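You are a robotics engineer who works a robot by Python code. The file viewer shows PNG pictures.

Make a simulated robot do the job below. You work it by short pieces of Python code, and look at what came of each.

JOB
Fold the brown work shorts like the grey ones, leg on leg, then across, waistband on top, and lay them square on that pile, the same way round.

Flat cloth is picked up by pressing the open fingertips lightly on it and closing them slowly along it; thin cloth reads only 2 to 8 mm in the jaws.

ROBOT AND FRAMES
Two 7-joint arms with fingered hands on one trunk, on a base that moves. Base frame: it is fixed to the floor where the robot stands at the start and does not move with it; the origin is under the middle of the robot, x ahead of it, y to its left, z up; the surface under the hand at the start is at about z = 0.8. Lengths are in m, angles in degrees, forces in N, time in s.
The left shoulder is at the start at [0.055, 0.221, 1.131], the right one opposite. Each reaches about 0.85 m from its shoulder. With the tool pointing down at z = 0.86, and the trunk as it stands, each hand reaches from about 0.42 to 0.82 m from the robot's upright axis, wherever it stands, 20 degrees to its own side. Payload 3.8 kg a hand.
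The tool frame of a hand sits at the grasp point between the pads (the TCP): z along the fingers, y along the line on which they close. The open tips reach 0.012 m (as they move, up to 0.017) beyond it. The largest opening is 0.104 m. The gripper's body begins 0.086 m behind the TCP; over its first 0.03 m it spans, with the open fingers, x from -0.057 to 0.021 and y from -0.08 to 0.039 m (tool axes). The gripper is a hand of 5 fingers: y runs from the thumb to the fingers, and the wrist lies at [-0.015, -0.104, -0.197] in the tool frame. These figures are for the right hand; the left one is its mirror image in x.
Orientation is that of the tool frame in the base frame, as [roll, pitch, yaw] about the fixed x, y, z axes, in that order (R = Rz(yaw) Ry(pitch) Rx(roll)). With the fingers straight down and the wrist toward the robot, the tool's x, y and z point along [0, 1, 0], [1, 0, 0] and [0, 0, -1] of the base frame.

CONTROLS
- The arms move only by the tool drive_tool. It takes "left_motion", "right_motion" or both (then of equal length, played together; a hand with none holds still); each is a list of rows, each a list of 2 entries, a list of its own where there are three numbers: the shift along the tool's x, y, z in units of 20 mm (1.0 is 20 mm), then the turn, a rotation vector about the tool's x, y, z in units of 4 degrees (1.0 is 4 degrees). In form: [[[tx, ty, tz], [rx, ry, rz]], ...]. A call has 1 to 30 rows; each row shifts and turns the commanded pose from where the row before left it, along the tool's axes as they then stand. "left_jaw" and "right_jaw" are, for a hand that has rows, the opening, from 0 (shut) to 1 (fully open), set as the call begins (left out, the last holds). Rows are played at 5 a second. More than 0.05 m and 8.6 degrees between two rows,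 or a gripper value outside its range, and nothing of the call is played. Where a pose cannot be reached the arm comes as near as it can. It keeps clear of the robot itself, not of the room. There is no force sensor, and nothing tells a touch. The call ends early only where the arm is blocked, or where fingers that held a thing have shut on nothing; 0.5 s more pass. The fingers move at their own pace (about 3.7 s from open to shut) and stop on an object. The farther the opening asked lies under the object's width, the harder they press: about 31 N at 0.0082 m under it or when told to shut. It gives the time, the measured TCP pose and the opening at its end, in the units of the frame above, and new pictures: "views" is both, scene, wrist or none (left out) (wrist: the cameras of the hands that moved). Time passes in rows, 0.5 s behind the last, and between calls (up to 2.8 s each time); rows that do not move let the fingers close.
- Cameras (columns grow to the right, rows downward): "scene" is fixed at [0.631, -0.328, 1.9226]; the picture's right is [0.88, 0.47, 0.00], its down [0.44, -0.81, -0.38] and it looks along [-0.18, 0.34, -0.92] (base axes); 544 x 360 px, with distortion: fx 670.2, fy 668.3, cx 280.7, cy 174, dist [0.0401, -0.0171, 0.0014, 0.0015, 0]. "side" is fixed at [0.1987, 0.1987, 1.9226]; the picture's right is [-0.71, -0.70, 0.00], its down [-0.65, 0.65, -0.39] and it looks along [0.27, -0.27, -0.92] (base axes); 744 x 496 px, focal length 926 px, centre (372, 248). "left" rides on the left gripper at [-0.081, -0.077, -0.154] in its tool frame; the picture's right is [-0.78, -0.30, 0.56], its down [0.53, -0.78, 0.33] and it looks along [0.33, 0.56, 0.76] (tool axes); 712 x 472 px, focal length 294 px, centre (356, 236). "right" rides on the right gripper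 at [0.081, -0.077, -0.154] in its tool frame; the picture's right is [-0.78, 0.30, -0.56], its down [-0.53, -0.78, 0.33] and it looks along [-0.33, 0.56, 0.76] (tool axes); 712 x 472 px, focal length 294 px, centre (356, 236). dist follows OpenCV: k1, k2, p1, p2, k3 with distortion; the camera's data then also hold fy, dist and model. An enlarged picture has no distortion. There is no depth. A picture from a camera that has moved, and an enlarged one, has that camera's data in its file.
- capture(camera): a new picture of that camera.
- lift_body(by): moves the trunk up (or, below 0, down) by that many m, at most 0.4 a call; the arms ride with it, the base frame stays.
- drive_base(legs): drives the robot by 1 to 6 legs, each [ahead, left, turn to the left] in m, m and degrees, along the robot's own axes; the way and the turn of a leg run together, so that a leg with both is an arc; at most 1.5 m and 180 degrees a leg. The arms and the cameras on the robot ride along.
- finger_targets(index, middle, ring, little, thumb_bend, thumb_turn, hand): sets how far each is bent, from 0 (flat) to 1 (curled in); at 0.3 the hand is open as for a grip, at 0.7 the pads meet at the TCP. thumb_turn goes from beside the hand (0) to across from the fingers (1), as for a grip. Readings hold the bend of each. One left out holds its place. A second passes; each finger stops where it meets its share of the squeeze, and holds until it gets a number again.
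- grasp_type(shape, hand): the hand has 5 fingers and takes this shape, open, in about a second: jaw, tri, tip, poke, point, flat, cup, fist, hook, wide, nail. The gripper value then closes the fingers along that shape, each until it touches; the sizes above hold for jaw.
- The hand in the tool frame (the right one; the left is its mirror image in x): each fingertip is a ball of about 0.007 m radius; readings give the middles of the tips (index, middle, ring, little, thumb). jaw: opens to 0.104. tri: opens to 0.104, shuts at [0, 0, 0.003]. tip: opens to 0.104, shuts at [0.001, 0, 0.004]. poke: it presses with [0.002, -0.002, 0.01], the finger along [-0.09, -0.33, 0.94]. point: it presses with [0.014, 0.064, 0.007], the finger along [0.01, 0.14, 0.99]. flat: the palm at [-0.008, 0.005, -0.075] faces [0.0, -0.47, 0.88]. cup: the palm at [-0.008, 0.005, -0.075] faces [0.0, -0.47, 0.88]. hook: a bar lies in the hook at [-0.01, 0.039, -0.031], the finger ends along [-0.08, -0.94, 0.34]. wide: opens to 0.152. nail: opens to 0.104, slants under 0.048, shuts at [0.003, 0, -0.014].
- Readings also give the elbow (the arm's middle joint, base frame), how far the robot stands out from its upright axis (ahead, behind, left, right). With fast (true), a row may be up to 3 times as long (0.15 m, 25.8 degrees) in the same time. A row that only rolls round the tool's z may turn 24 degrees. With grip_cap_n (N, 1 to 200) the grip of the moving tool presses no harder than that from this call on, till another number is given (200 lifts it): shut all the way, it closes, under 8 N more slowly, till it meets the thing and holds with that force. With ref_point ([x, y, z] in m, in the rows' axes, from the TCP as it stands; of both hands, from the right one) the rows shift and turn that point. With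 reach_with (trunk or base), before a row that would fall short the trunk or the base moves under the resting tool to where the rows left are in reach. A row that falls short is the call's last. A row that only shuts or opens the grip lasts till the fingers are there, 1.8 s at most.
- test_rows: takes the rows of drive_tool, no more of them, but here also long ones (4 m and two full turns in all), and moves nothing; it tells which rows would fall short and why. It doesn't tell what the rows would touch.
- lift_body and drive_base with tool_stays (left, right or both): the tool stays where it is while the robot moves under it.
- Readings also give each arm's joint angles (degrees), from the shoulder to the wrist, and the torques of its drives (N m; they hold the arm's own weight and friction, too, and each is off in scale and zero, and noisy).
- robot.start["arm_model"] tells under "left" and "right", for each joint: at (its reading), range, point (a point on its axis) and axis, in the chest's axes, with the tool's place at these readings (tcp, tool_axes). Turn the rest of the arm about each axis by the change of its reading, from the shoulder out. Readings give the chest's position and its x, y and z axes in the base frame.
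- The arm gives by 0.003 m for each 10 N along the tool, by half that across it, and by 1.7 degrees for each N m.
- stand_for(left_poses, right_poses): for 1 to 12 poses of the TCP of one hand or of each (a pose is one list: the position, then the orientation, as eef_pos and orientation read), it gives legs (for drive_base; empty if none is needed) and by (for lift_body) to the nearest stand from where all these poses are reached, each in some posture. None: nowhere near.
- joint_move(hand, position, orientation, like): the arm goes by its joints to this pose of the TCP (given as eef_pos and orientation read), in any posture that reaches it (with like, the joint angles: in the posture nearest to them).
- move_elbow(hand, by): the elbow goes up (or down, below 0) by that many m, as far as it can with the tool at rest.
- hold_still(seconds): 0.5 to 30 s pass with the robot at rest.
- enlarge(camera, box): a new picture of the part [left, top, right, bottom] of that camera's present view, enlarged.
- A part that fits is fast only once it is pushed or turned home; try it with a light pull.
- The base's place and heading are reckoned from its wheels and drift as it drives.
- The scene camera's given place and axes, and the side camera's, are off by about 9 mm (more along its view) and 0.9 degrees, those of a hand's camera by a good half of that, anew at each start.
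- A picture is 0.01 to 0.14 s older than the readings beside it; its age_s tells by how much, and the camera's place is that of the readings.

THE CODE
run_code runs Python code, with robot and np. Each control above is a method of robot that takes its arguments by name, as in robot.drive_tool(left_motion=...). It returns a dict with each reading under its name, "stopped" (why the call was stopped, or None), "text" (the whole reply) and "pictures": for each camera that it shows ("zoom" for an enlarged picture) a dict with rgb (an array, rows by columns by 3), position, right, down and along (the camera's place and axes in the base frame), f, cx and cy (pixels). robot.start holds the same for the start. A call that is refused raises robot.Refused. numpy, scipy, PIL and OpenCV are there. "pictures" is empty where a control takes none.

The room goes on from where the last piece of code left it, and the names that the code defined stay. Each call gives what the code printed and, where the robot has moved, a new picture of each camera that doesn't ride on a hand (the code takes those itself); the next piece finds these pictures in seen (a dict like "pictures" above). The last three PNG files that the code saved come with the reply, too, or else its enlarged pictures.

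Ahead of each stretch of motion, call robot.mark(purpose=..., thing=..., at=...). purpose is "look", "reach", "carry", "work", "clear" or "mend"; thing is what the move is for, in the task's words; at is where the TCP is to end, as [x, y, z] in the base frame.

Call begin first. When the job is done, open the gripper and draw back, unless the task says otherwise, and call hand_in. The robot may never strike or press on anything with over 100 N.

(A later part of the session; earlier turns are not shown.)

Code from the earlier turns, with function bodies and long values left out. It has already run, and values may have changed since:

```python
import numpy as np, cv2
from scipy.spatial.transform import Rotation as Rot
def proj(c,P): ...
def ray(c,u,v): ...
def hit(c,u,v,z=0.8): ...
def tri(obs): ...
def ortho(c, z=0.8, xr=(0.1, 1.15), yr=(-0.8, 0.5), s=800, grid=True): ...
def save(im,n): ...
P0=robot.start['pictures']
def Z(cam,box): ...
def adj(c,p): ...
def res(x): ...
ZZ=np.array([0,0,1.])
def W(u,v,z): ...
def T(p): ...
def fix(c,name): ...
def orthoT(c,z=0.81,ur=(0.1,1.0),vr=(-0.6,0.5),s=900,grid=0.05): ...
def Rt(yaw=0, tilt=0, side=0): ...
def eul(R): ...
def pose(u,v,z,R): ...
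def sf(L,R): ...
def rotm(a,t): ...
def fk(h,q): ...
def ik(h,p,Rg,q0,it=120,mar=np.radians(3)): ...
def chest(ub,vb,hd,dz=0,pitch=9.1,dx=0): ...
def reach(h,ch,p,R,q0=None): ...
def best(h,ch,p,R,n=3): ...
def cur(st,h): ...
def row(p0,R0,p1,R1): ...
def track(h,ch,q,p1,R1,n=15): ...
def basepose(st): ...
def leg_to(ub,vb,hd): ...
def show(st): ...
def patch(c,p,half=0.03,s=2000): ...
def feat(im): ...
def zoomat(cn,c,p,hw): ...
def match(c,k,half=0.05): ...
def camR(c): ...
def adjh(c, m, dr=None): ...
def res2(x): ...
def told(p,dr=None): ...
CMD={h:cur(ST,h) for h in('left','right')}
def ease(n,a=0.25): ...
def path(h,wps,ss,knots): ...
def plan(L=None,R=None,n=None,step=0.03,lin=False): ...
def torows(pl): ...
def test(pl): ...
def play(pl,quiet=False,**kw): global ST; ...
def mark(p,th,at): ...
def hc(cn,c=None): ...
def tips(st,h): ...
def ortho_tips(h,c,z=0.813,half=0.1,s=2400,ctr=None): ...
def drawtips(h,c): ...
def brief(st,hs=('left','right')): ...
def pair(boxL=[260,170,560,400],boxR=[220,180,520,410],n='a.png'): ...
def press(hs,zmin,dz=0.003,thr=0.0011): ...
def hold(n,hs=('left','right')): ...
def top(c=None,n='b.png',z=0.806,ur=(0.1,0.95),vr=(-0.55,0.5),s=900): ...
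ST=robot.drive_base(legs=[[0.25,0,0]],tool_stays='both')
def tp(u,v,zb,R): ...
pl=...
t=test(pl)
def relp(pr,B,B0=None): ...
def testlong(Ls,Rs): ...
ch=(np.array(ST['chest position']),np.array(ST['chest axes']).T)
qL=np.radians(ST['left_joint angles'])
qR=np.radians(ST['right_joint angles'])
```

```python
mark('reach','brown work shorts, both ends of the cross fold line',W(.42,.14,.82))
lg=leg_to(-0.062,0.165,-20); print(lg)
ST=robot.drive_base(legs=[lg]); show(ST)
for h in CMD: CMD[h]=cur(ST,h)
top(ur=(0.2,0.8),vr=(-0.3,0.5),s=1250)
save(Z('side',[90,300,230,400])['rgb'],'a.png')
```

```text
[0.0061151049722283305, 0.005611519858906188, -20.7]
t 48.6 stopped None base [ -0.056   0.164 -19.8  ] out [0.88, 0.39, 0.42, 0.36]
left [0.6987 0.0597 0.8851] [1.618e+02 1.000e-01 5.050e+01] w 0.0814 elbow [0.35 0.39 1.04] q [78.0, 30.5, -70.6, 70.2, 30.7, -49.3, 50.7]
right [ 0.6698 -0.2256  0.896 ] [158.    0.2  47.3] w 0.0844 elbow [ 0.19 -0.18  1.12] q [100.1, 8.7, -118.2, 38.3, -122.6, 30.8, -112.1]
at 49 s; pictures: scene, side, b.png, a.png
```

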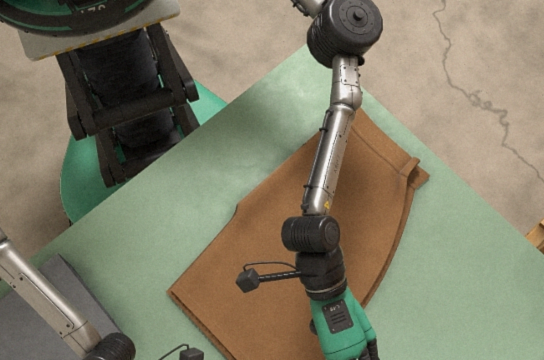

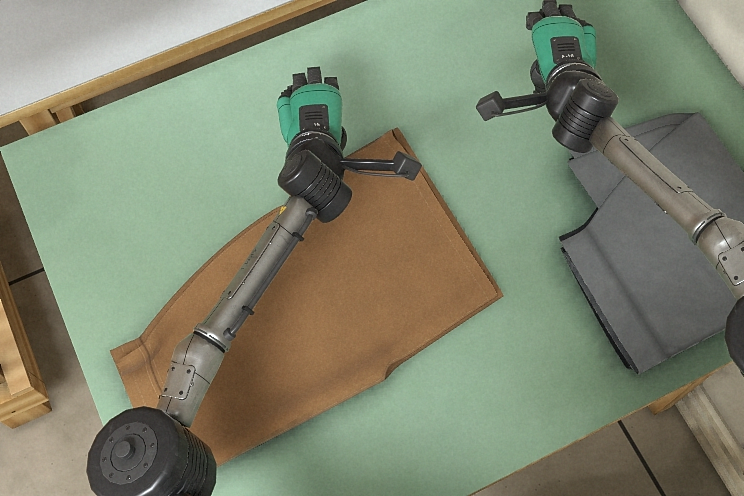

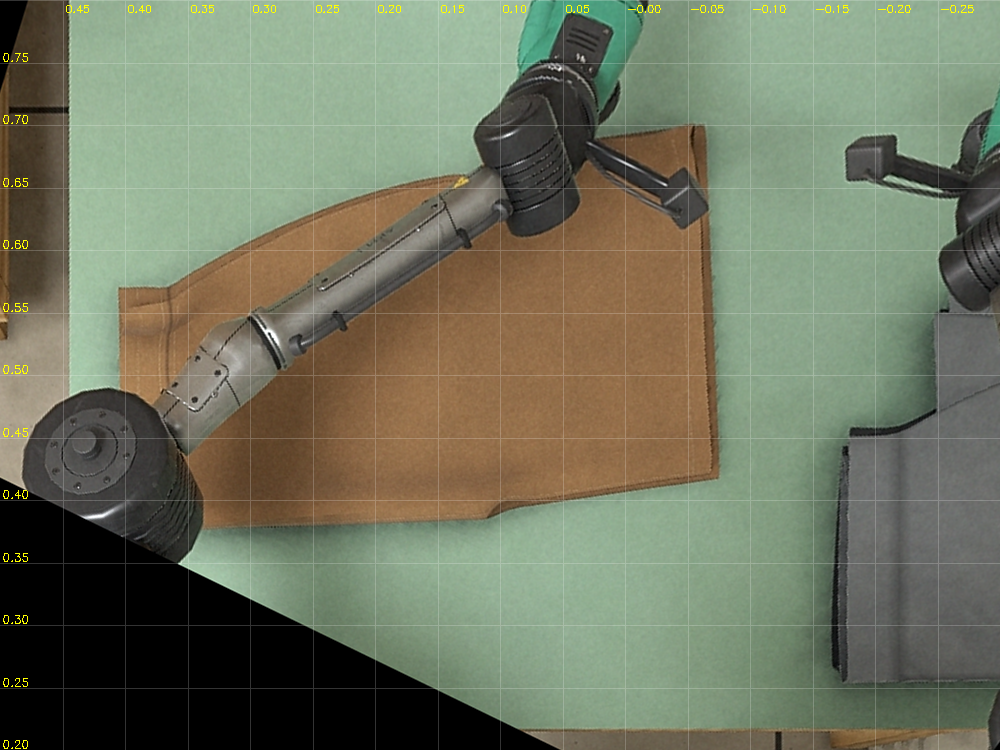

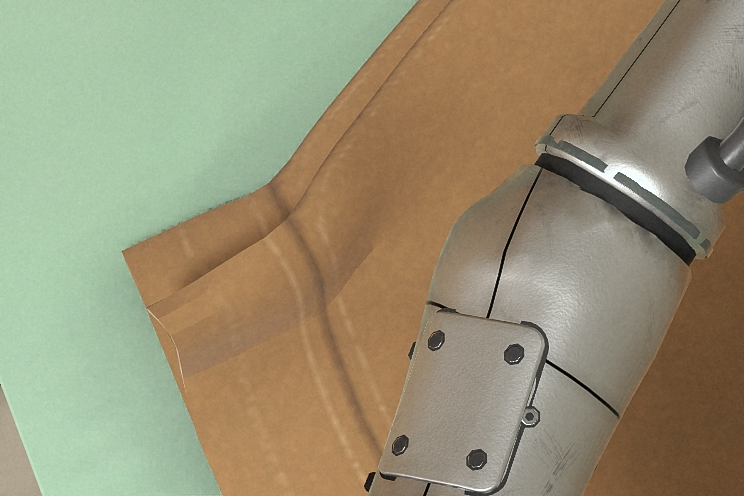

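```python
def body(h,p,R):
    m=1 if h=='right' else -1
    pts=[((0,0,0),.02),((-.015,.055,-.01),.035),((-.015,.03,-.07),.045),((0,-.055,-.03),.025),((-.015,-.03,-.11),.05),((-.015,-.104,-.197),.06),((.085,-.08,-.16),.028)]
    return [(p+R@(np.array(a)*[m,1,1]),r) for a,r in pts]
def clear(pl):
    n=len(next(iter(pl.values()))); o=[]
    for i in range(n):
        A=body('left',*(pl['left'][i] if 'left' in pl else CMD['left'])); B=body('right',*(pl['right'][i] if 'right' in pl else CMD['right']))
        o.append(min(np.linalg.norm(a-b)-r-s for a,r in A for b,s in B))
    return np.round(o,3)
pl=plan(L=[(W(.67,.12,.905),Rt(-55,6)),(W(.64,.15,.855),Rt(-88))],R=[(W(.49,-.05,.92),Rt(-45,8)),(W(.42,.14,.862),Rt(-68))],step=0.035)
t=test(pl); print(len(pl['left']),t,clear(pl))
if 'every row' in t and clear(pl).min()>0.01:
    play(pl,left_jaw=0.66,right_jaw=0.66,views='wrist')
    a=hc('left',ST['pictures']['left']); b=hc('right',ST['pictures']['right'])
    save(np.hstack([ortho_tips('left',a,z=0.806),ortho_tips('right',b,z=0.812)]),'a.png')
    save(np.vstack([ST['pictures']['left']['rgb'],ST['pictures']['right']['rgb']]),'b.png')
```

```text
18 every row is in reach [0.064 0.061 0.058 0.055 0.053 0.052 0.051 0.048 0.044 0.037 0.031 0.026
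 0.022 0.021 0.022 0.025 0.028 0.03 ]
t 52.7 stopped None base [ -0.056   0.164 -19.8  ] out [0.73, 0.39, 0.42, 0.36]
left [0.64   0.1496 0.855 ] [-1.80e+02  1.00e-01 -1.73e+01] w 0.0674 elbow [0.35 0.39 1.06] q [80.3, 30.9, -60.8, 44.1, 98.0, -73.2, -64.1]
right [0.4196 0.1395 0.8623] [1.797e+02 1.000e-01 2.800e+00] w 0.0706 elbow [ 0.21 -0.06  1.1 ] q [93.9, -15.3, -97.0, 70.7, -120.1, 109.0, -48.4]
  err left [-0.  -0.4  0. ] rot 0.1
  err right [-0.4 -0.5  0.3] rot 0.4
at 53 s; pictures: scene, side, a.png, b.png
```

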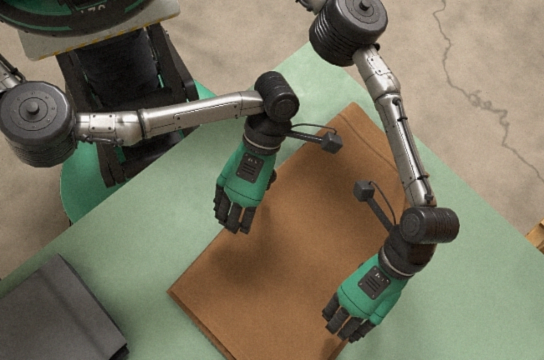

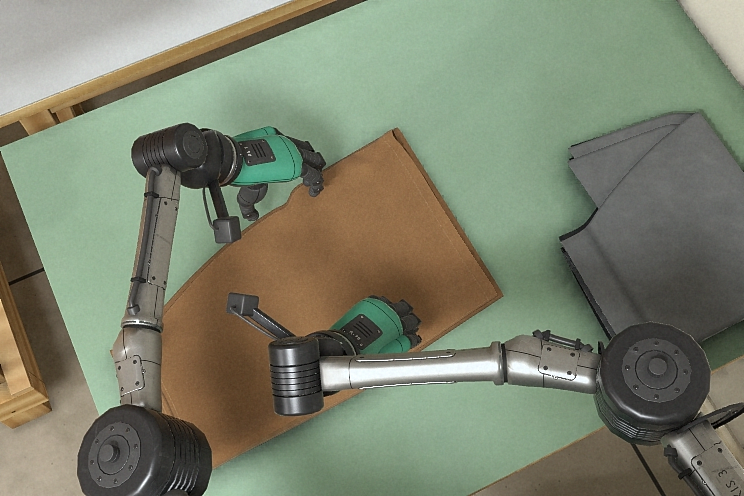

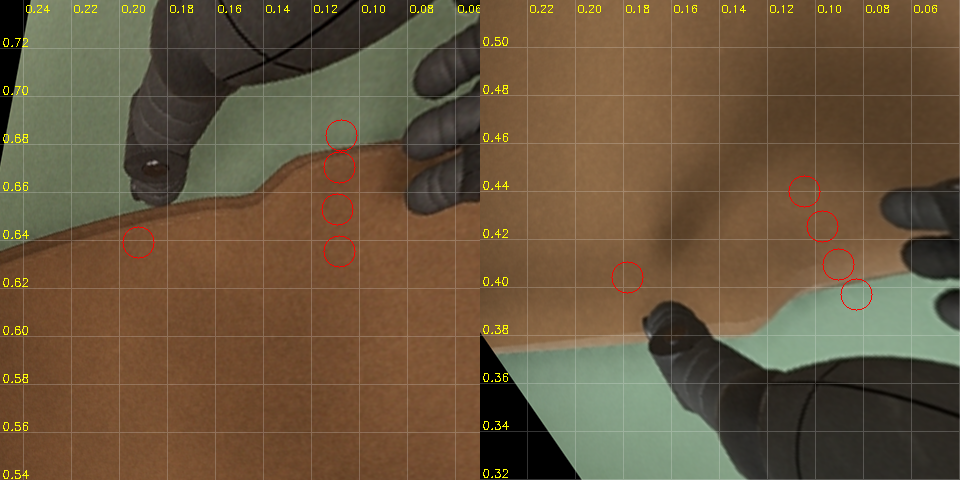

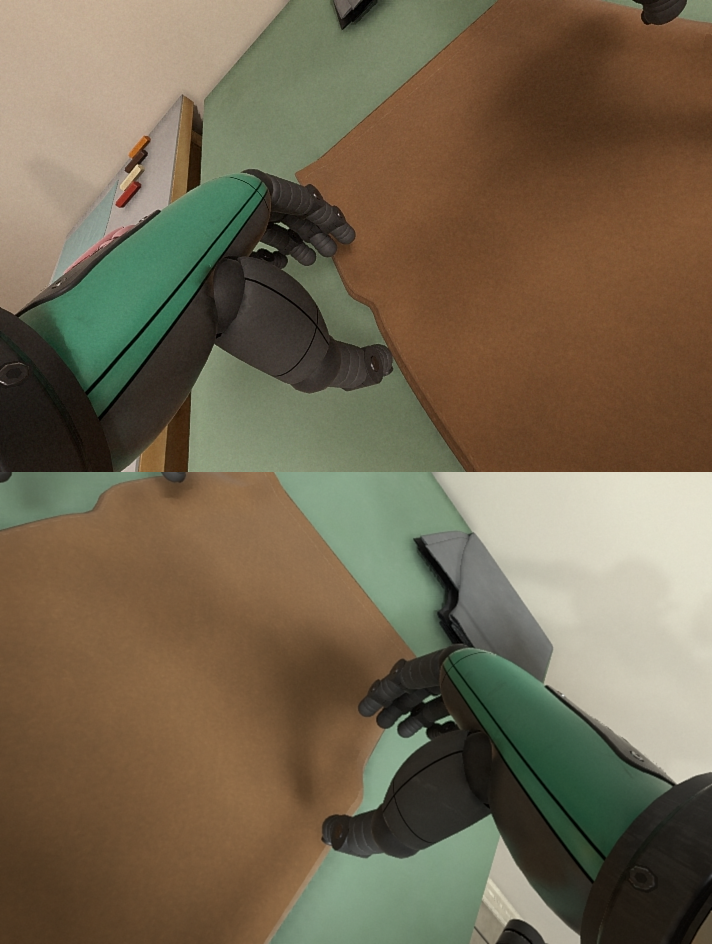

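```python
play(plan(L=[(W(.635,.154,.816),Rt(-88))],R=[(W(.42,.141,.823),Rt(-68))],n=5),quiet=True); brief(ST)
def press2(hs,zmin,want=0.0035):
    act=list(hs); dz={h:0.004 for h in hs}
    while act:
        kw={('L' if h=='left' else 'R'):[(CMD[h][0]-dz[h]*ZZ,CMD[h][1])] for h in act}
        play(plan(n=1,**kw),quiet=True); brief(ST,act); nxt=[]
        for h in act:
            e=(cur(ST,h)[0]-CMD[h][0])[2]
            if e<want-0.0008 and CMD[h][0][2]>zmin: nxt.append(h); dz[h]=0.004 if e<0.0008 else want-e+0.0005
        act=nxt
press2(['left','right'],0.799)
pair()
```

```text
left cmdz 0.8160 err [-0.4 -0.3  0.2] rot [-0.  -0.1 -0.1] w 0.0674 tipz [3.6, 3.6, 0.6, -13.6, 3.2] tq [17.76, 1.33, 4.48, 2.6, 0.77, 0.37, -0.15]
right cmdz 0.8230 err [-0.3 -0.5  0.2] rot [-0.2 -0.1 -0.2] w 0.0706 tipz [4.6, 3.8, 0.7, -13.5, 3.0] tq [14.01, -2.67, 6.02, 0.59, -0.65, 0.58, 0.07]
left cmdz 0.8120 err [ 0.1 -0.3 -0.3] rot [-0.  -0.1 -0.1] w 0.0674 tipz [3.6, 3.6, 0.6, -13.6, 3.2] tq [17.0, 1.35, 4.42, 2.3, 0.77, 0.38, -0.18]
right cmdz 0.8190 err [-0.1 -0.5  0.7] rot [-0.2 -0.1 -0.2] w 0.0706 tipz [4.6, 3.8, 0.7, -13.5, 3.0] tq [14.47, -2.44, 6.15, 0.85, -0.57, 0.58, 0.07]
left cmdz 0.8080 err [-0.1 -0.6  1.8] rot [-0.1  0.  -0.1] w 0.0674 tipz [3.6, 3.6, 0.6, -13.6, 3.2] tq [15.41, 0.92, 3.2, 2.28, 0.66, 0.3, -0.19]
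right cmdz 0.8150 err [-0.3 -0.4  2.2] rot [-0.2  0.  -0.2] w 0.0667 tipz [4.6, 3.8, 0.7, -13.5, 2.3] tq [12.56, -2.8, 5.01, 0.09, -0.35, 0.27, 0.02]
left cmdz 0.8058 err [-0.2 -0.9  3.5] rot [-0.1  0.1 -0.1] w 0.0676 tipz [3.6, 3.6, 0.6, -13.6, 2.9] tq [14.13, 0.57, 3.3, 2.37, 0.44, 0.28, -0.11]
right cmdz 0.8132 err [-0.3 -0.2  3.6] rot [-0.1  0.1 -0.2] w 0.0685 tipz [4.6, 3.8, 0.7, -13.5, 3.0] tq [11.63, -1.54, 4.66, 0.78, -0.01, 0.13, -0.01]
at 56 s; pictures: scene, side, a.png
```

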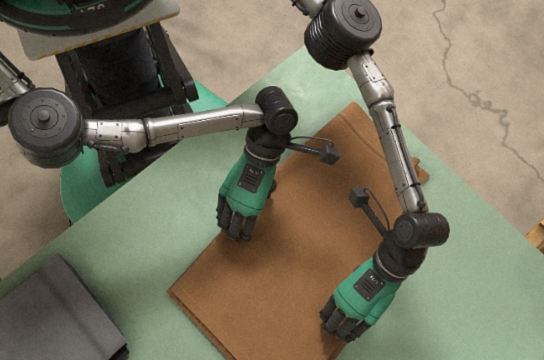

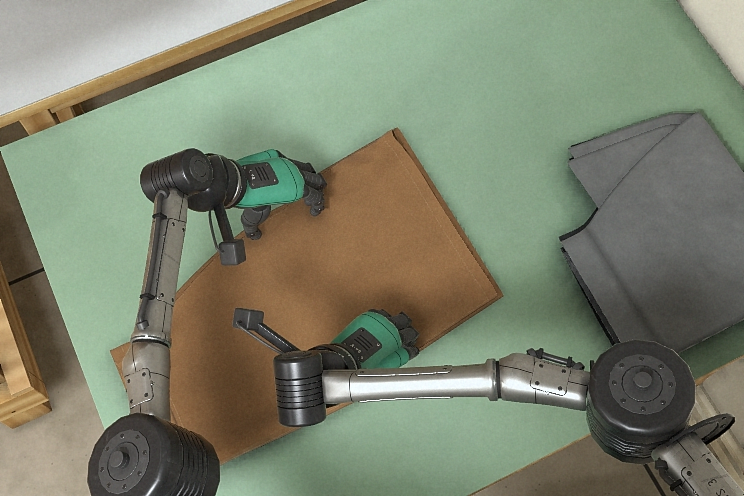

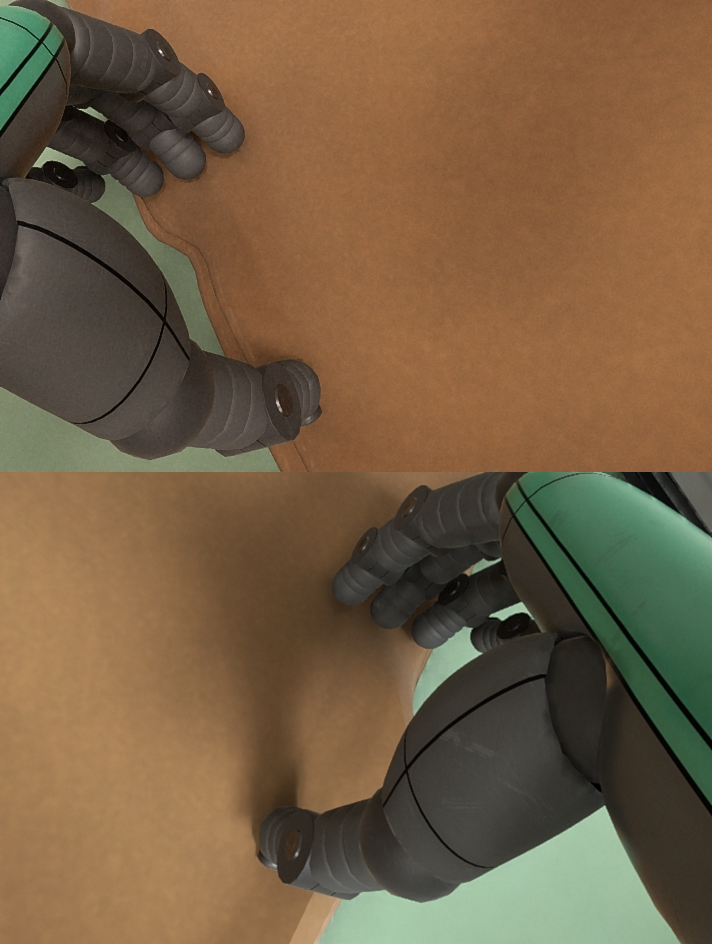

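```python
play(hold(13),quiet=True,left_jaw=0,right_jaw=0); brief(ST); print(ST['left_fingertips'],ST['right_fingertips'])
pair(); top(ur=(0.2,0.8),vr=(-0.3,0.5),s=1250)
save(Z('scene',[290,280,410,360])['rgb'],'c.png')
```

```text
left cmdz 0.8058 err [-1.7 -1.7  5.8] rot [-0.4  0.1  0. ] w 0.0 tipz [4.5, 3.6, 1.2, -12.1, 2.4] tq [13.38, 1.65, 2.15, 0.45, -0.51, 0.82, -0.35]
right cmdz 0.8132 err [ 0.2 -0.2  4.5] rot [ 0.2  0.3 -0.1] w 0.0 tipz [4.2, 3.5, 0.9, -11.6, 3.3] tq [10.26, -1.93, 4.05, 0.75, 0.41, 0.51, -0.11]
[[-0.0054, 0.0054, 0.0045], [0.0132, 0.005, 0.0036], [0.0287, 0.0, 0.0012], [0.0424, 0.0011, -0.0121], [-0.0007, -0.0112, 0.0024]] [[0.0076, 0.0031, 0.0042], [-0.012, 0.0019, 0.0035], [-0.0283, 0.0011, 0.0009], [-0.0434, 0.0024, -0.0116], [-0.0005, -0.0155, 0.0033]]
at 62 s; pictures: scene, side, a.png, b.png, c.png
```

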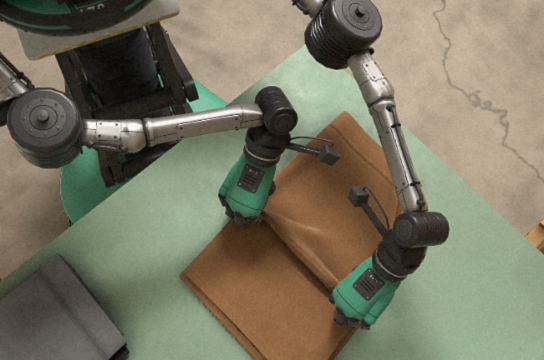

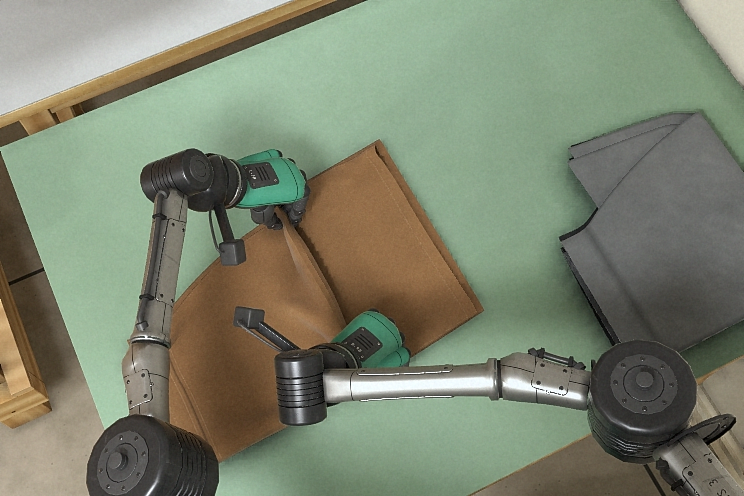

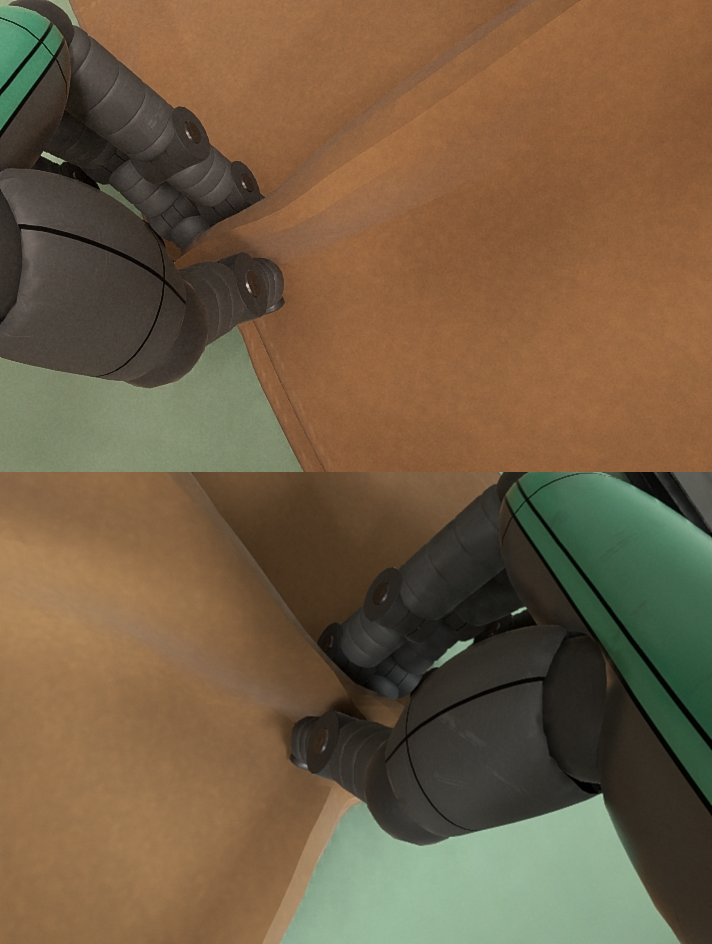

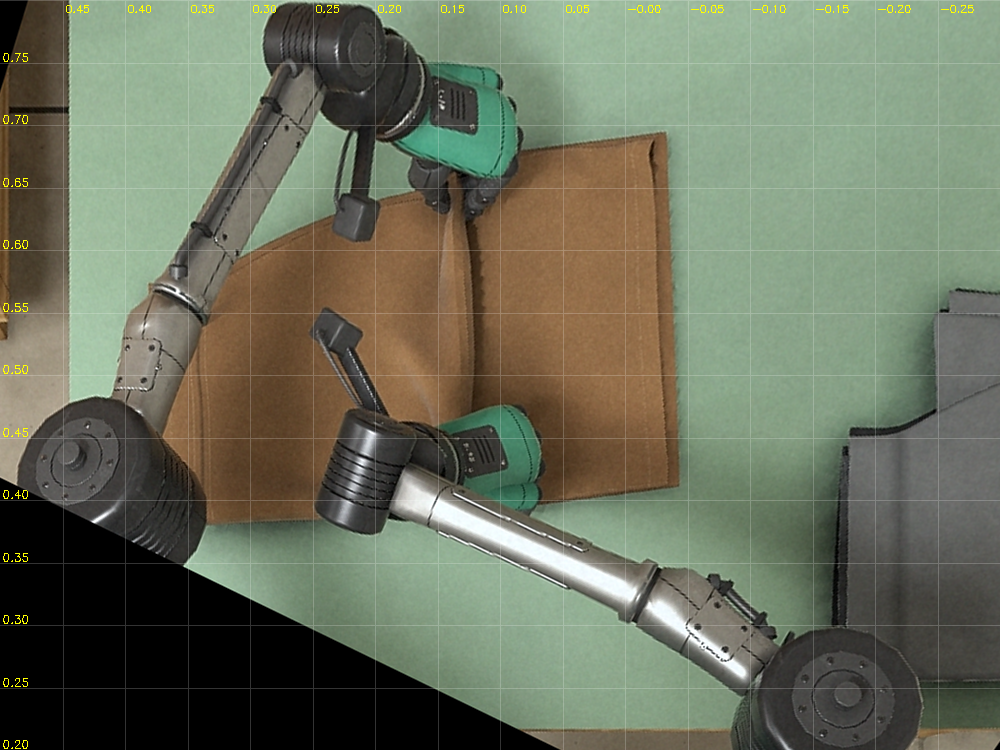

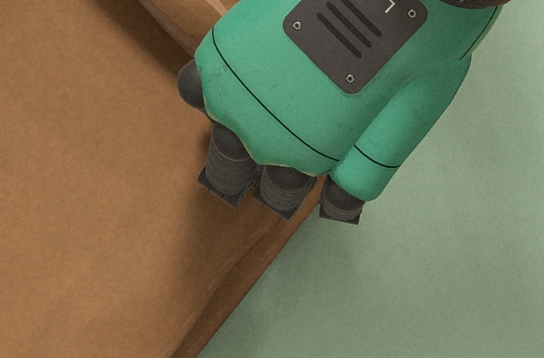

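```python
def torobot(c,B):
    c=dict(fix(c,'scene')); Rz=Rot.from_euler('z',-(B[2]-19.4),degrees=True).as_matrix()
    c['position']=Rz@(c['position']-W(B[0],B[1],0))
    for k in('right','down','along'): c[k]=Rz@c[k]
    return c
sc=P0['scene']
print(tri([(torobot(sc,(0,0,19.4)),160,104),(torobot(sc,(-0.056,0.151,-19.8)),190,91),(torobot(sc,(-0.069,0.148,0.7)),199,63)]))
save(Z('scene',[40,10,250,190])['rgb'],'a.png')
B3=(-0.04,0.075,-58)
for Lt,Rr in((((.60,.10,1.13),-86),((.385,.09,1.14),-66)),(((.56,.13,1.13),-78),((.35,.085,1.14),-58))):
    Lp=[(W(.635,.154,.88),Rt(-88)),(W(*Lt[0]),Rt(Lt[1]))]; Rp=[(W(.42,.141,.888),Rt(-68)),(W(*Rr[0]),Rt(Rr[1]))]
    print('after ride',[T(relp(p[-1],basepose(ST),B3)[0]).round(3) for p in(Lp,Rp)])
    Lp+=[relp(p,B3) for p in((W(.495,-.16,1.13),Rt(-90)),(W(.495,-.42,.87),Rt(-90,-10)))]
    Rp+=[relp(p,B3) for p in((W(.28,-.16,1.14),Rt(-70)),(W(.28,-.42,.878),Rt(-70,-10)))]
    print(testlong(Lp,Rp))
```

```text
(array([0.13795363, 0.11753464, 0.7339896 ]), [0.0035, 0.0038, 0.0052])
after ride [array([ 0.436, -0.381,  1.13 ]), array([ 0.26 , -0.256,  1.14 ])]
every row is in reach
after ride [array([ 0.423, -0.332,  1.13 ]), array([ 0.23 , -0.238,  1.14 ])]
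every row is in reach
at 62 s; pictures: scene, side, a.png
```

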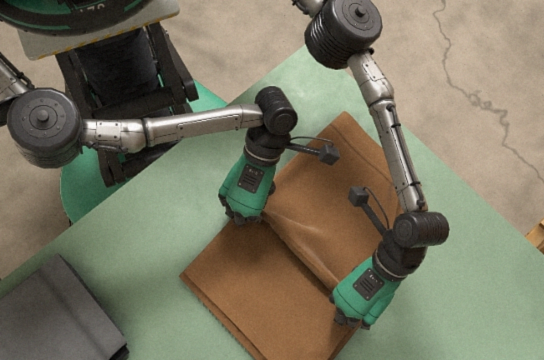

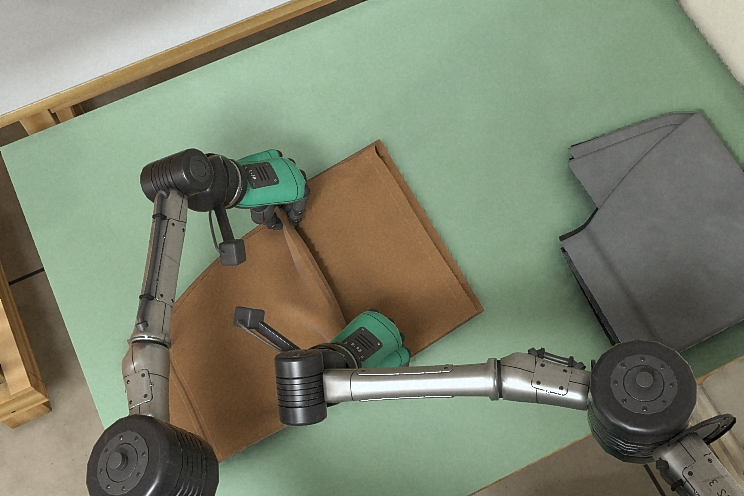

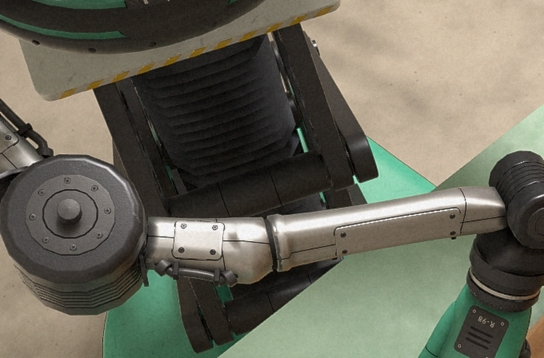

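```python
Lp=[(W(.635,.154,.90),Rt(-88)),(W(.60,.11,1.11),Rt(-88)),(W(.495,-.13,1.14),Rt(-90))]; Rp=[(W(.42,.141,.908),Rt(-68)),(W(.385,.097,1.118),Rt(-68)),(W(.28,-.135,1.148),Rt(-70))]
print(testlong(Lp,Rp))
pl=plan(L=Lp[:1],R=Rp[:1],step=0.012); t=test(pl); print(t)
if 'every row' in t:
    mark('work','brown work shorts, fold across',W(.385,.097,1.118))
    play(pl,views='wrist'); print(ST['left_fingertips'],ST['right_fingertips'])
    save(np.vstack([ST['pictures']['left']['rgb'],ST['pictures']['right']['rgb']]),'a.png')
    save(Z('scene',[150,110,450,360])['rgb'],'b.png')
```

```text
every row is in reach
every row is in reach
t 64.8 stopped None base [ -0.056   0.164 -19.8  ] out [0.72, 0.39, 0.43, 0.36]
left [0.6347 0.1536 0.899 ] [ 1.80e+02  1.00e-01 -1.73e+01] w 0.0 elbow [0.35 0.4  1.07] q [83.0, 34.2, -60.8, 50.1, 98.4, -76.1, -59.2]
right [0.4203 0.1404 0.9076] [-179.9    0.     2.9] w 0.0 elbow [ 0.21 -0.06  1.12] q [97.5, -14.7, -92.7, 72.0, -118.4, 112.6, -50.2]
  err left [-0.3 -0.4 -1. ] rot 0.1
  err right [ 0.3 -0.6 -0.4] rot 0.3
[[-0.0054, 0.0054, 0.0045], [0.0129, 0.005, 0.0042], [0.0287, 0.0, 0.0012], [0.0424, 0.0011, -0.0121], [-0.0007, -0.0112, 0.0024]] [[0.0073, 0.004, 0.0053], [-0.0112, 0.0025, 0.0058], [-0.0283, 0.0011, 0.0009], [-0.0434, 0.0024, -0.0116], [0.0009, -0.0142, 0.0032]]
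at 66 s; pictures: scene, side, a.png, b.png
```

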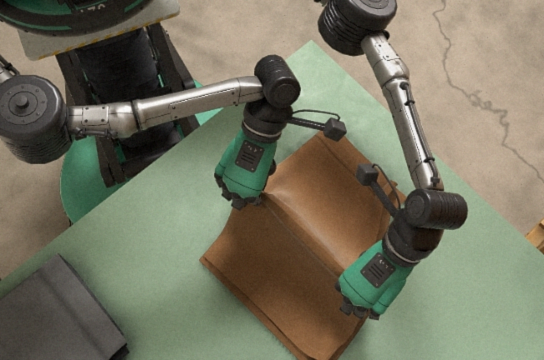

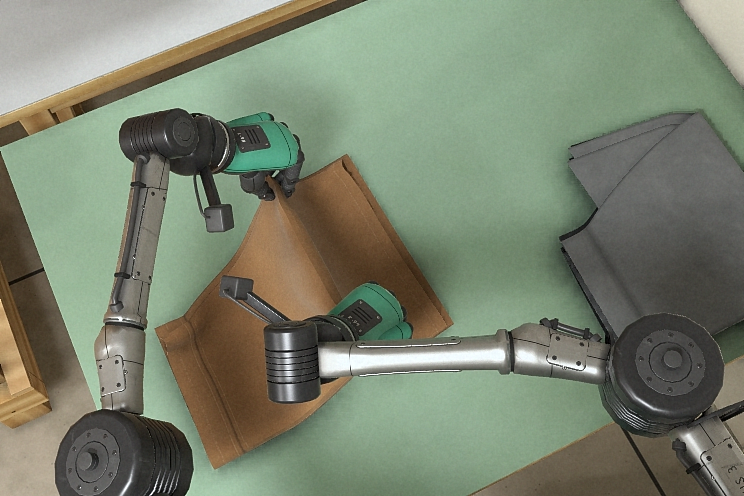

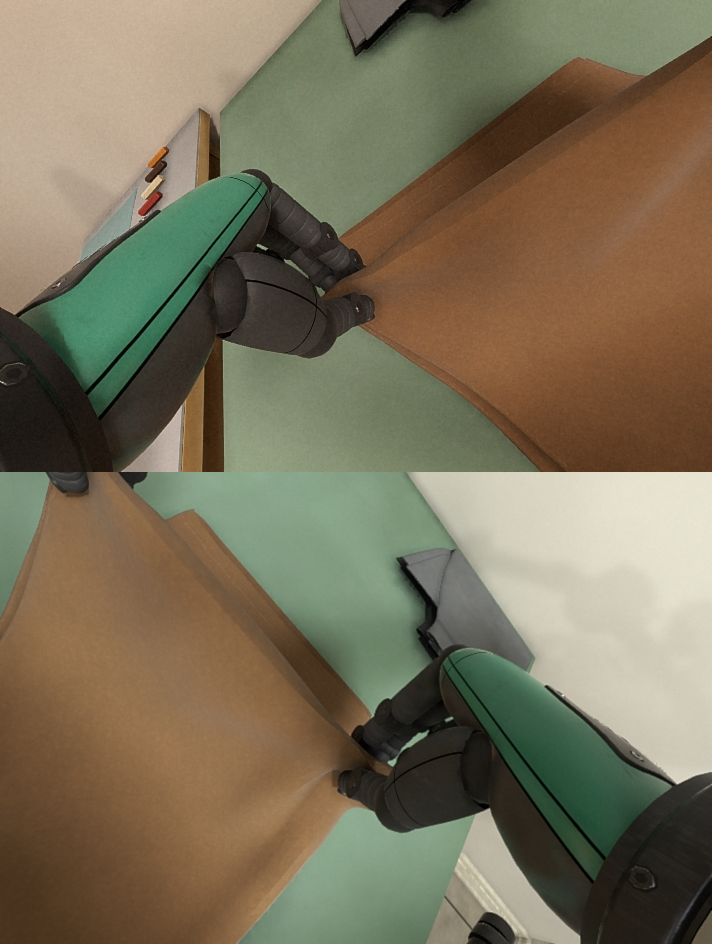

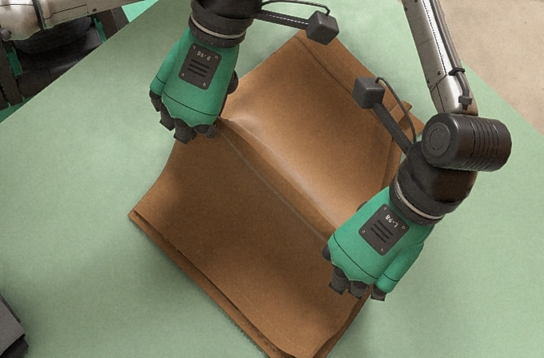

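```python
Lp=[(W(.628,.146,1.02),Rt(-88)),(W(.585,.08,1.115),Rt(-88)),(W(.505,-.09,1.135),Rt(-90))]; Rp=[(W(.413,.133,1.028),Rt(-67)),(W(.37,.069,1.123),Rt(-66)),(W(.29,-.097,1.143),Rt(-67))]
pl=plan(L=Lp,R=Rp,step=0.024); t=test(pl); print(len(pl['left']),t,clear(pl).min())
if 'every row' in t:
    mark('carry','brown work shorts, to the pile',W(.29,-.097,1.143))
    play(pl,views='wrist'); print(ST['left_fingertips'],ST['right_fingertips'])
    save(np.vstack([ST['pictures']['left']['rgb'],ST['pictures']['right']['rgb']]),'a.png')
```

```text
24 every row is in reach 0.025
t 76.2 stopped None base [ -0.056   0.164 -19.8  ] out [0.68, 0.39, 0.32, 0.43]
left [ 0.505  -0.0906  1.1342] [179.9  -0.3 -19.3] w 0.0 elbow [0.33 0.25 1.19] q [109.1, 4.0, -62.6, 43.0, 94.3, -83.7, -28.8]
right [ 0.2904 -0.0975  1.1435] [ 1.8e+02 -1.0e-01  3.8e+00] w 0.0 elbow [ 0.02 -0.26  1.33] q [152.1, 35.7, -106.2, 115.0, -78.3, 106.2, -64.9]
  err left [-0.  -0.6 -0.8] rot 0.3
  err right [ 0.4 -0.5  0.5] rot 0.2
[[-0.0054, 0.0054, 0.0045], [0.0129, 0.005, 0.0042], [0.0287, 0.0, 0.0012], [0.0424, 0.0011, -0.0121], [-0.0007, -0.0112, 0.0024]] [[0.0073, 0.004, 0.0053], [-0.0112, 0.0025, 0.0058], [-0.0283, 0.0011, 0.0009], [-0.0434, 0.0024, -0.0116], [0.0009, -0.0142, 0.0032]]
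at 77 s; pictures: scene, side, a.png
```

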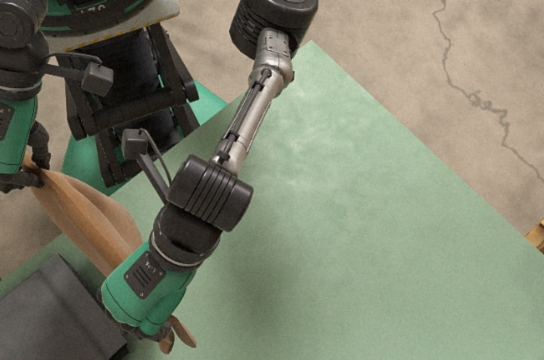

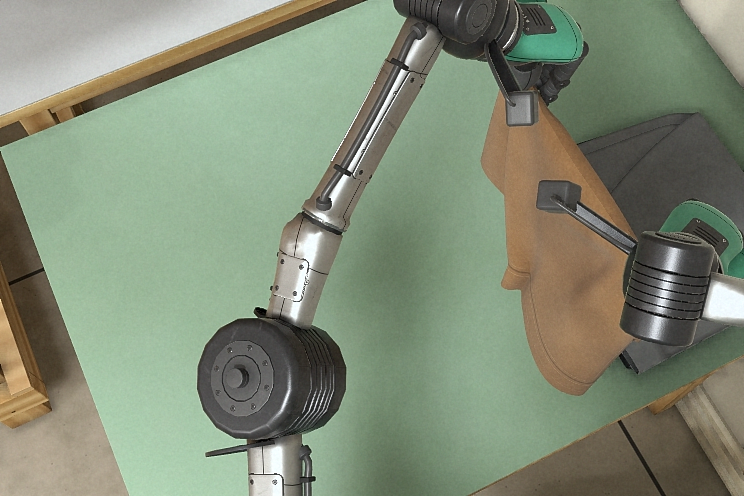

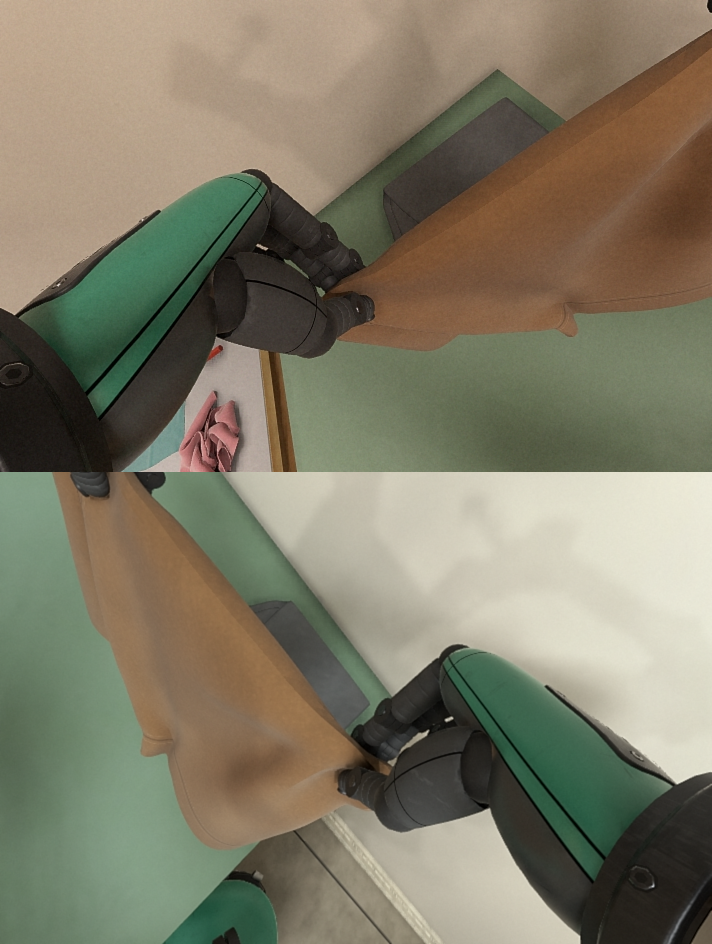

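```python
zs=Z('side',[420,70,720,420]); zc=Z('scene',[0,140,260,360]); zl=Z('left',[330,150,712,400]); zr=Z('right',[40,80,400,400])
save(zs['rgb'],'a.png'); save(zc['rgb'],'b.png'); save(np.vstack([zl['rgb'],zr['rgb']]),'c.png')
```

```text
at 78 s; pictures: a.png, b.png, c.png
```

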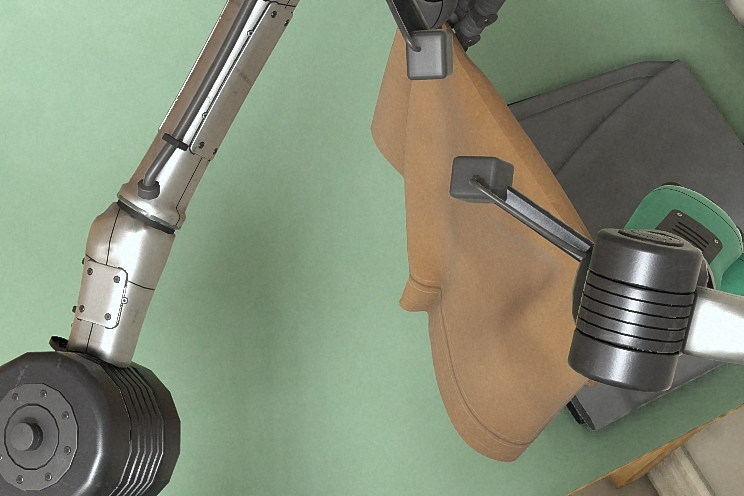

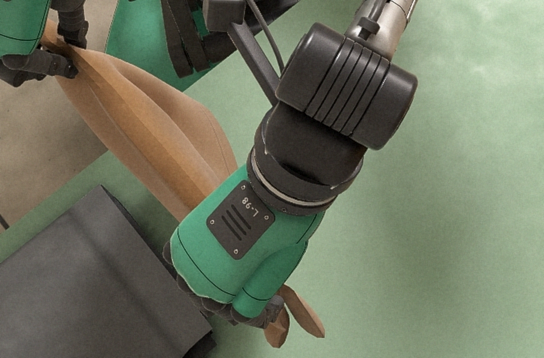

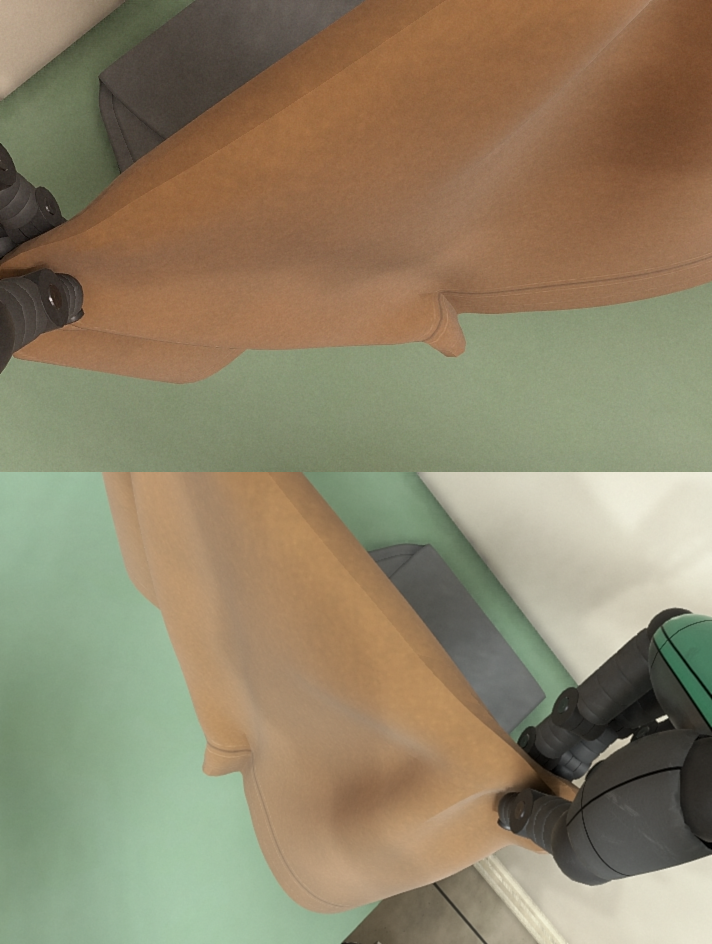

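```python
Hl=hc('left',zl); Hr=hc('right',zr); Fs=adjh(fix(zs,'side'),np.zeros(6),None); Fc=fix(zc,'scene')
def shifted(c,d): c=dict(c); c['position']=c['position']+d; return c
OFF=W(-0.002,0.014,0)
Fs=shifted(Fs,OFF); Fc=shifted(Fc,OFF)
for nme,o in {'waist far tip':[(Fs,403,305),(Hl,455,356),(Hr,207,301)],'waist far seam':[(Fs,411,280),(Hl,428,338),(Hr,207,272)],
  'hem far':[(Fs,372,132),(Hl,188,383),(Fc,322,336)],'waist near':[(Fs,508,461),(Hr,325,440)],'pile far right':[(Fs,680,62),(Hl,99,77),(Hr,430,73)]}.items():
    p,e=tri(o); print(nme,T(p).round(3),e)
a=hc('left',ST['pictures']['left']); b=hc('right',ST['pictures']['right'])
kw=dict(z=0.835,ur=(0.15,0.65),vr=(-0.6,-0.1),s=1000)
save(np.hstack([orthoT(a,**kw),orthoT(b,**kw)]),'a.png')
for c,pts in((a,[(384,190),(505,97)]),(b,[(291,601-472),(368,705-472)])):
    print([T(hit(c,*p,0.835)).round(3) for p in pts])
print(tri([(a,384,190),(b,291,129)]),tri([(a,505,97),(b,368,233)]))
print(T(tri([(a,384,190),(b,291,129)])[0]),T(tri([(a,505,97),(b,368,233)])[0]))
```

```text
waist far tip [ 0.405 -0.036  0.9  ] [0.005, 0.0045, 0.0005]
waist far seam [ 0.414 -0.044  0.932] [0.0049, 0.0018, 0.0033]
hem far [ 0.538 -0.076  0.947] [0.0022, 0.0072, 0.0051]
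waist near [ 0.258 -0.047  0.881] [0.011, 0.011]
pile far right [ 0.542 -0.442  0.797] [0.0062, 0.0028, 0.0071]
[array([ 0.53 , -0.403,  0.835]), array([ 0.264, -0.411,  0.835])]
[array([ 0.535, -0.409,  0.835]), array([ 0.269, -0.409,  0.835])]
(array([ 0.36648268, -0.53896968,  0.85731441]), [0.002, 0.002]) (array([ 0.12808512, -0.45674373,  0.85958031]), [0.001, 0.001])
[ 0.52469955 -0.38663711  0.85731441] [ 0.27252531 -0.38826613  0.85958031]
at 78 s; pictures: a.png
```

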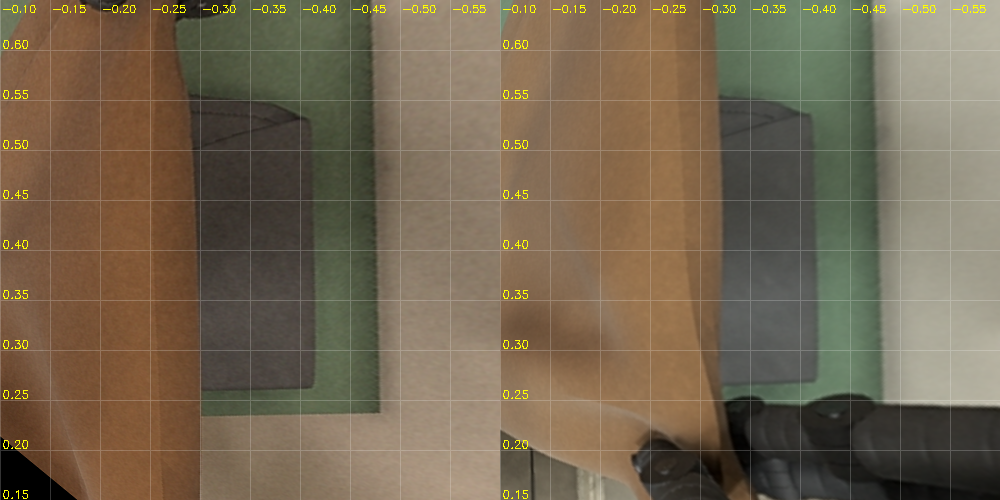

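```python
for B3 in((-0.045,0.09,-50),(-0.04,0.075,-55),(-0.04,0.06,-58)):
    Lp=[relp(p,B3) for p in(CMD['left'],(W(.506,-.172,1.022),Rt(-90)),(W(.506,-.39,.855),Rt(-90,-15)),(W(.506,-.41,.85),Rt(-90,-15)))]
    Rp=[relp(p,B3) for p in(CMD['right'],(W(.291,-.176,1.03),Rt(-72)),(W(.291,-.394,.863),Rt(-75,-15)),(W(.291,-.414,.858),Rt(-75,-15)))]
    print(B3,testlong(Lp,Rp))
    ch=(np.array(ST['chest position']),np.array(ST['chest axes']).T)
    for h,ps in(('left',Lp),('right',Rp)):
        q=np.radians(ST[h+'_joint angles'])
        for i,p in enumerate(ps):
            q,e,pts=track(h,ch,q,*p,n=10); el=T(relp((pts[3],np.eye(3)),basepose(ST),B3)[0])
            print('   ',h,i,np.degrees(q).round(0),round(e,3),el.round(2))
```

```text
(-0.045, 0.09, -50) left hand would fall short: row 3, 4 (row 3: the arm is stretched; short by 0.028 m and 1.0 degrees; the last pose is in reach with the trunk moved by -0.1 m; with reach_with the robot looks for a place from which the rows are in reach)
    left 0 [ 96.  70. -52.  98. 101. -89.  -9.] 0.0 [0.44 0.27 1.14]
    left 1 [ 86.  63. -59.  97.  92. -73.  -8.] 0.0 [0.45 0.23 1.11]
    left 2 [ 90.   6. -73.  22.  81. -66. -26.] 0.022 [ 0.31 -0.06  1.11]
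    left 3 [ 92.  -4. -79.   5.  90. -64. -34.] 0.039 [ 0.34 -0.03  1.09]
    right 0 [148.  -3. -93.  92. -76.  97. -72.] 0.0 [-0.02 -0.21  1.35]
    right 1 [ 140.    2. -106.  102.  -86.   86.  -64.] 0.0 [-0.02 -0.26  1.31]
    right 2 [ 116.   16. -122.   79.  -92.   65.  -91.] 0.0 [-0.04 -0.34  1.2 ]
    right 3 [ 114.   16. -122.   76.  -91.   64.  -94.] 0.0 [-0.04 -0.35  1.19]
(-0.04, 0.075, -55) left hand would fall short: row 4 (row 4: the arm is stretched; short by 0.008 m and 0.0 degrees; the last pose is in reach with the trunk moved by -0.15 m; with reach_with the robot looks for a place from which the rows are in reach)
    left 0 [ 94.  82. -50. 104. 106. -88.  -9.] 0.0 [0.44 0.27 1.14]
    left 1 [ 84.  76. -58. 105.  95. -71.  -7.] 0.0 [0.45 0.24 1.12]
    left 2 [ 88.  16. -71.  32.  79. -69. -22.] 0.0 [ 0.38 -0.04  1.09]
    left 3 [ 91.   4. -70.  11.  81. -66. -32.] 0.005 [ 0.33 -0.08  1.1 ]
    right 0 [150.  -8. -90.  89. -75.  96. -73.] 0.0 [-0.03 -0.2   1.35]
    right 1 [ 141.   -4. -104.   99.  -84.   85.  -64.] 0.0 [-0.02 -0.25  1.32]
    right 2 [ 115.    9. -121.   76.  -90.   65.  -92.] 0.0 [-0.04 -0.34  1.2 ]
    right 3 [ 114.    9. -121.   73.  -90.   64.  -95.] 0.0 [-0.04 -0.34  1.19]
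(-0.04, 0.06, -58) every row is in reach
    left 0 [ 93.  91. -49. 107. 109. -87. -11.] 0.0 [0.43 0.27 1.15]
    left 1 [ 83.  85. -58. 109.  99. -69.  -9.] 0.0 [0.45 0.24 1.13]
    left 2 [ 85.  29. -71.  49.  79. -70. -15.] 0.0 [ 0.41 -0.03  1.08]
    left 3 [ 87.  22. -71.  38.  79. -69. -19.] 0.0 [ 0.39 -0.06  1.08]
    right 0 [151. -13. -88.  86. -75.  95. -74.] 0.0 [-0.03 -0.2   1.35]
    right 1 [ 142.   -9. -102.   97.  -83.   85.  -65.] 0.0 [-0.03 -0.25  1.32]
    right 2 [ 115.    4. -121.   75.  -89.   65.  -92.] 0.0 [-0.04 -0.34  1.2 ]
    right 3 [ 114.    4. -121.   71.  -89.   64.  -95.] 0.0 [-0.04 -0.34  1.19]
at 78 s; pictures: scene, side
```

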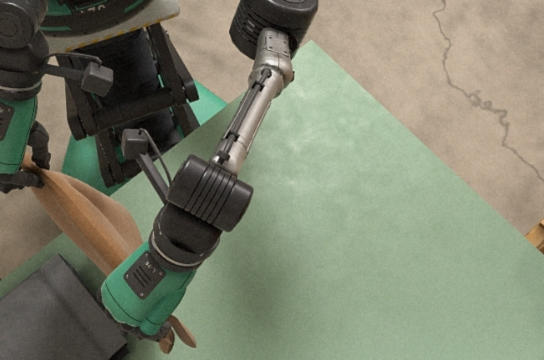

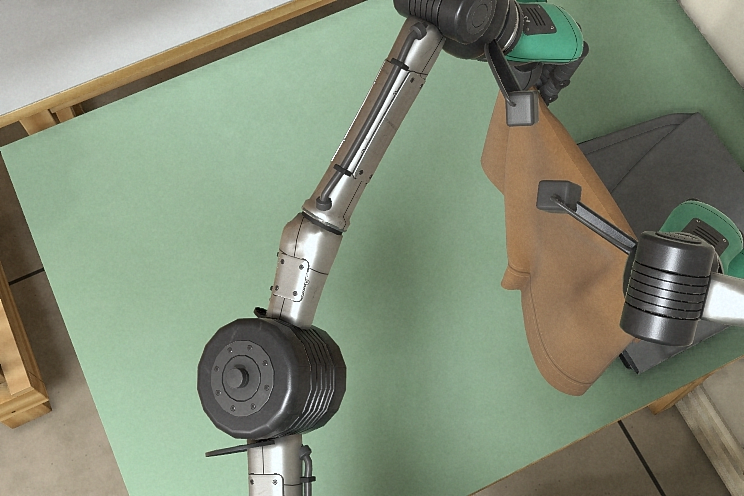

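```python
mark('carry','brown work shorts, onto the grey pile',W(.291,-.394,.863))
lg=leg_to(-0.04,0.055,-56); print(lg)
ST=robot.drive_base(legs=[lg],tool_stays='both'); show(ST)
for h in CMD: print(h,(T(cur(ST,h)[0]-CMD[h][0])*1000).round(1))
for h in CMD: CMD[h]=cur(ST,h)
a=hc('left'); b=hc('right')
kw=dict(z=0.83,ur=(0.15,0.65),vr=(-0.6,-0.1),s=1000)
save(np.hstack([orthoT(a,**kw),orthoT(b,**kw)]),'a.png')
save(np.vstack([a['rgb'],b['rgb']]),'b.png')
```

```text
[0.08051446234660396, -0.07774115782077029, -36.2]
t 83.6 stopped None base [-4.10e-02  5.40e-02 -5.53e+01] out [0.48, 0.35, 0.57, 0.34]
left [ 0.5067 -0.0868  1.1338] [-179.9    0.2  -19. ] w 0.0 elbow [0.43 0.27 1.15] q [94.4, 88.7, -50.4, 106.2, 109.0, -87.2, -11.2]
right [ 0.2917 -0.0955  1.1435] [-179.8    0.     3.9] w 0.0 elbow [-0.02 -0.21  1.35] q [149.6, -11.9, -87.3, 86.7, -75.1, 97.2, -71.9]
left [ 1.7  3.2 -1.2]
right [1.7 1.5 0.5]
at 85 s; pictures: scene, side, a.png, b.png
```

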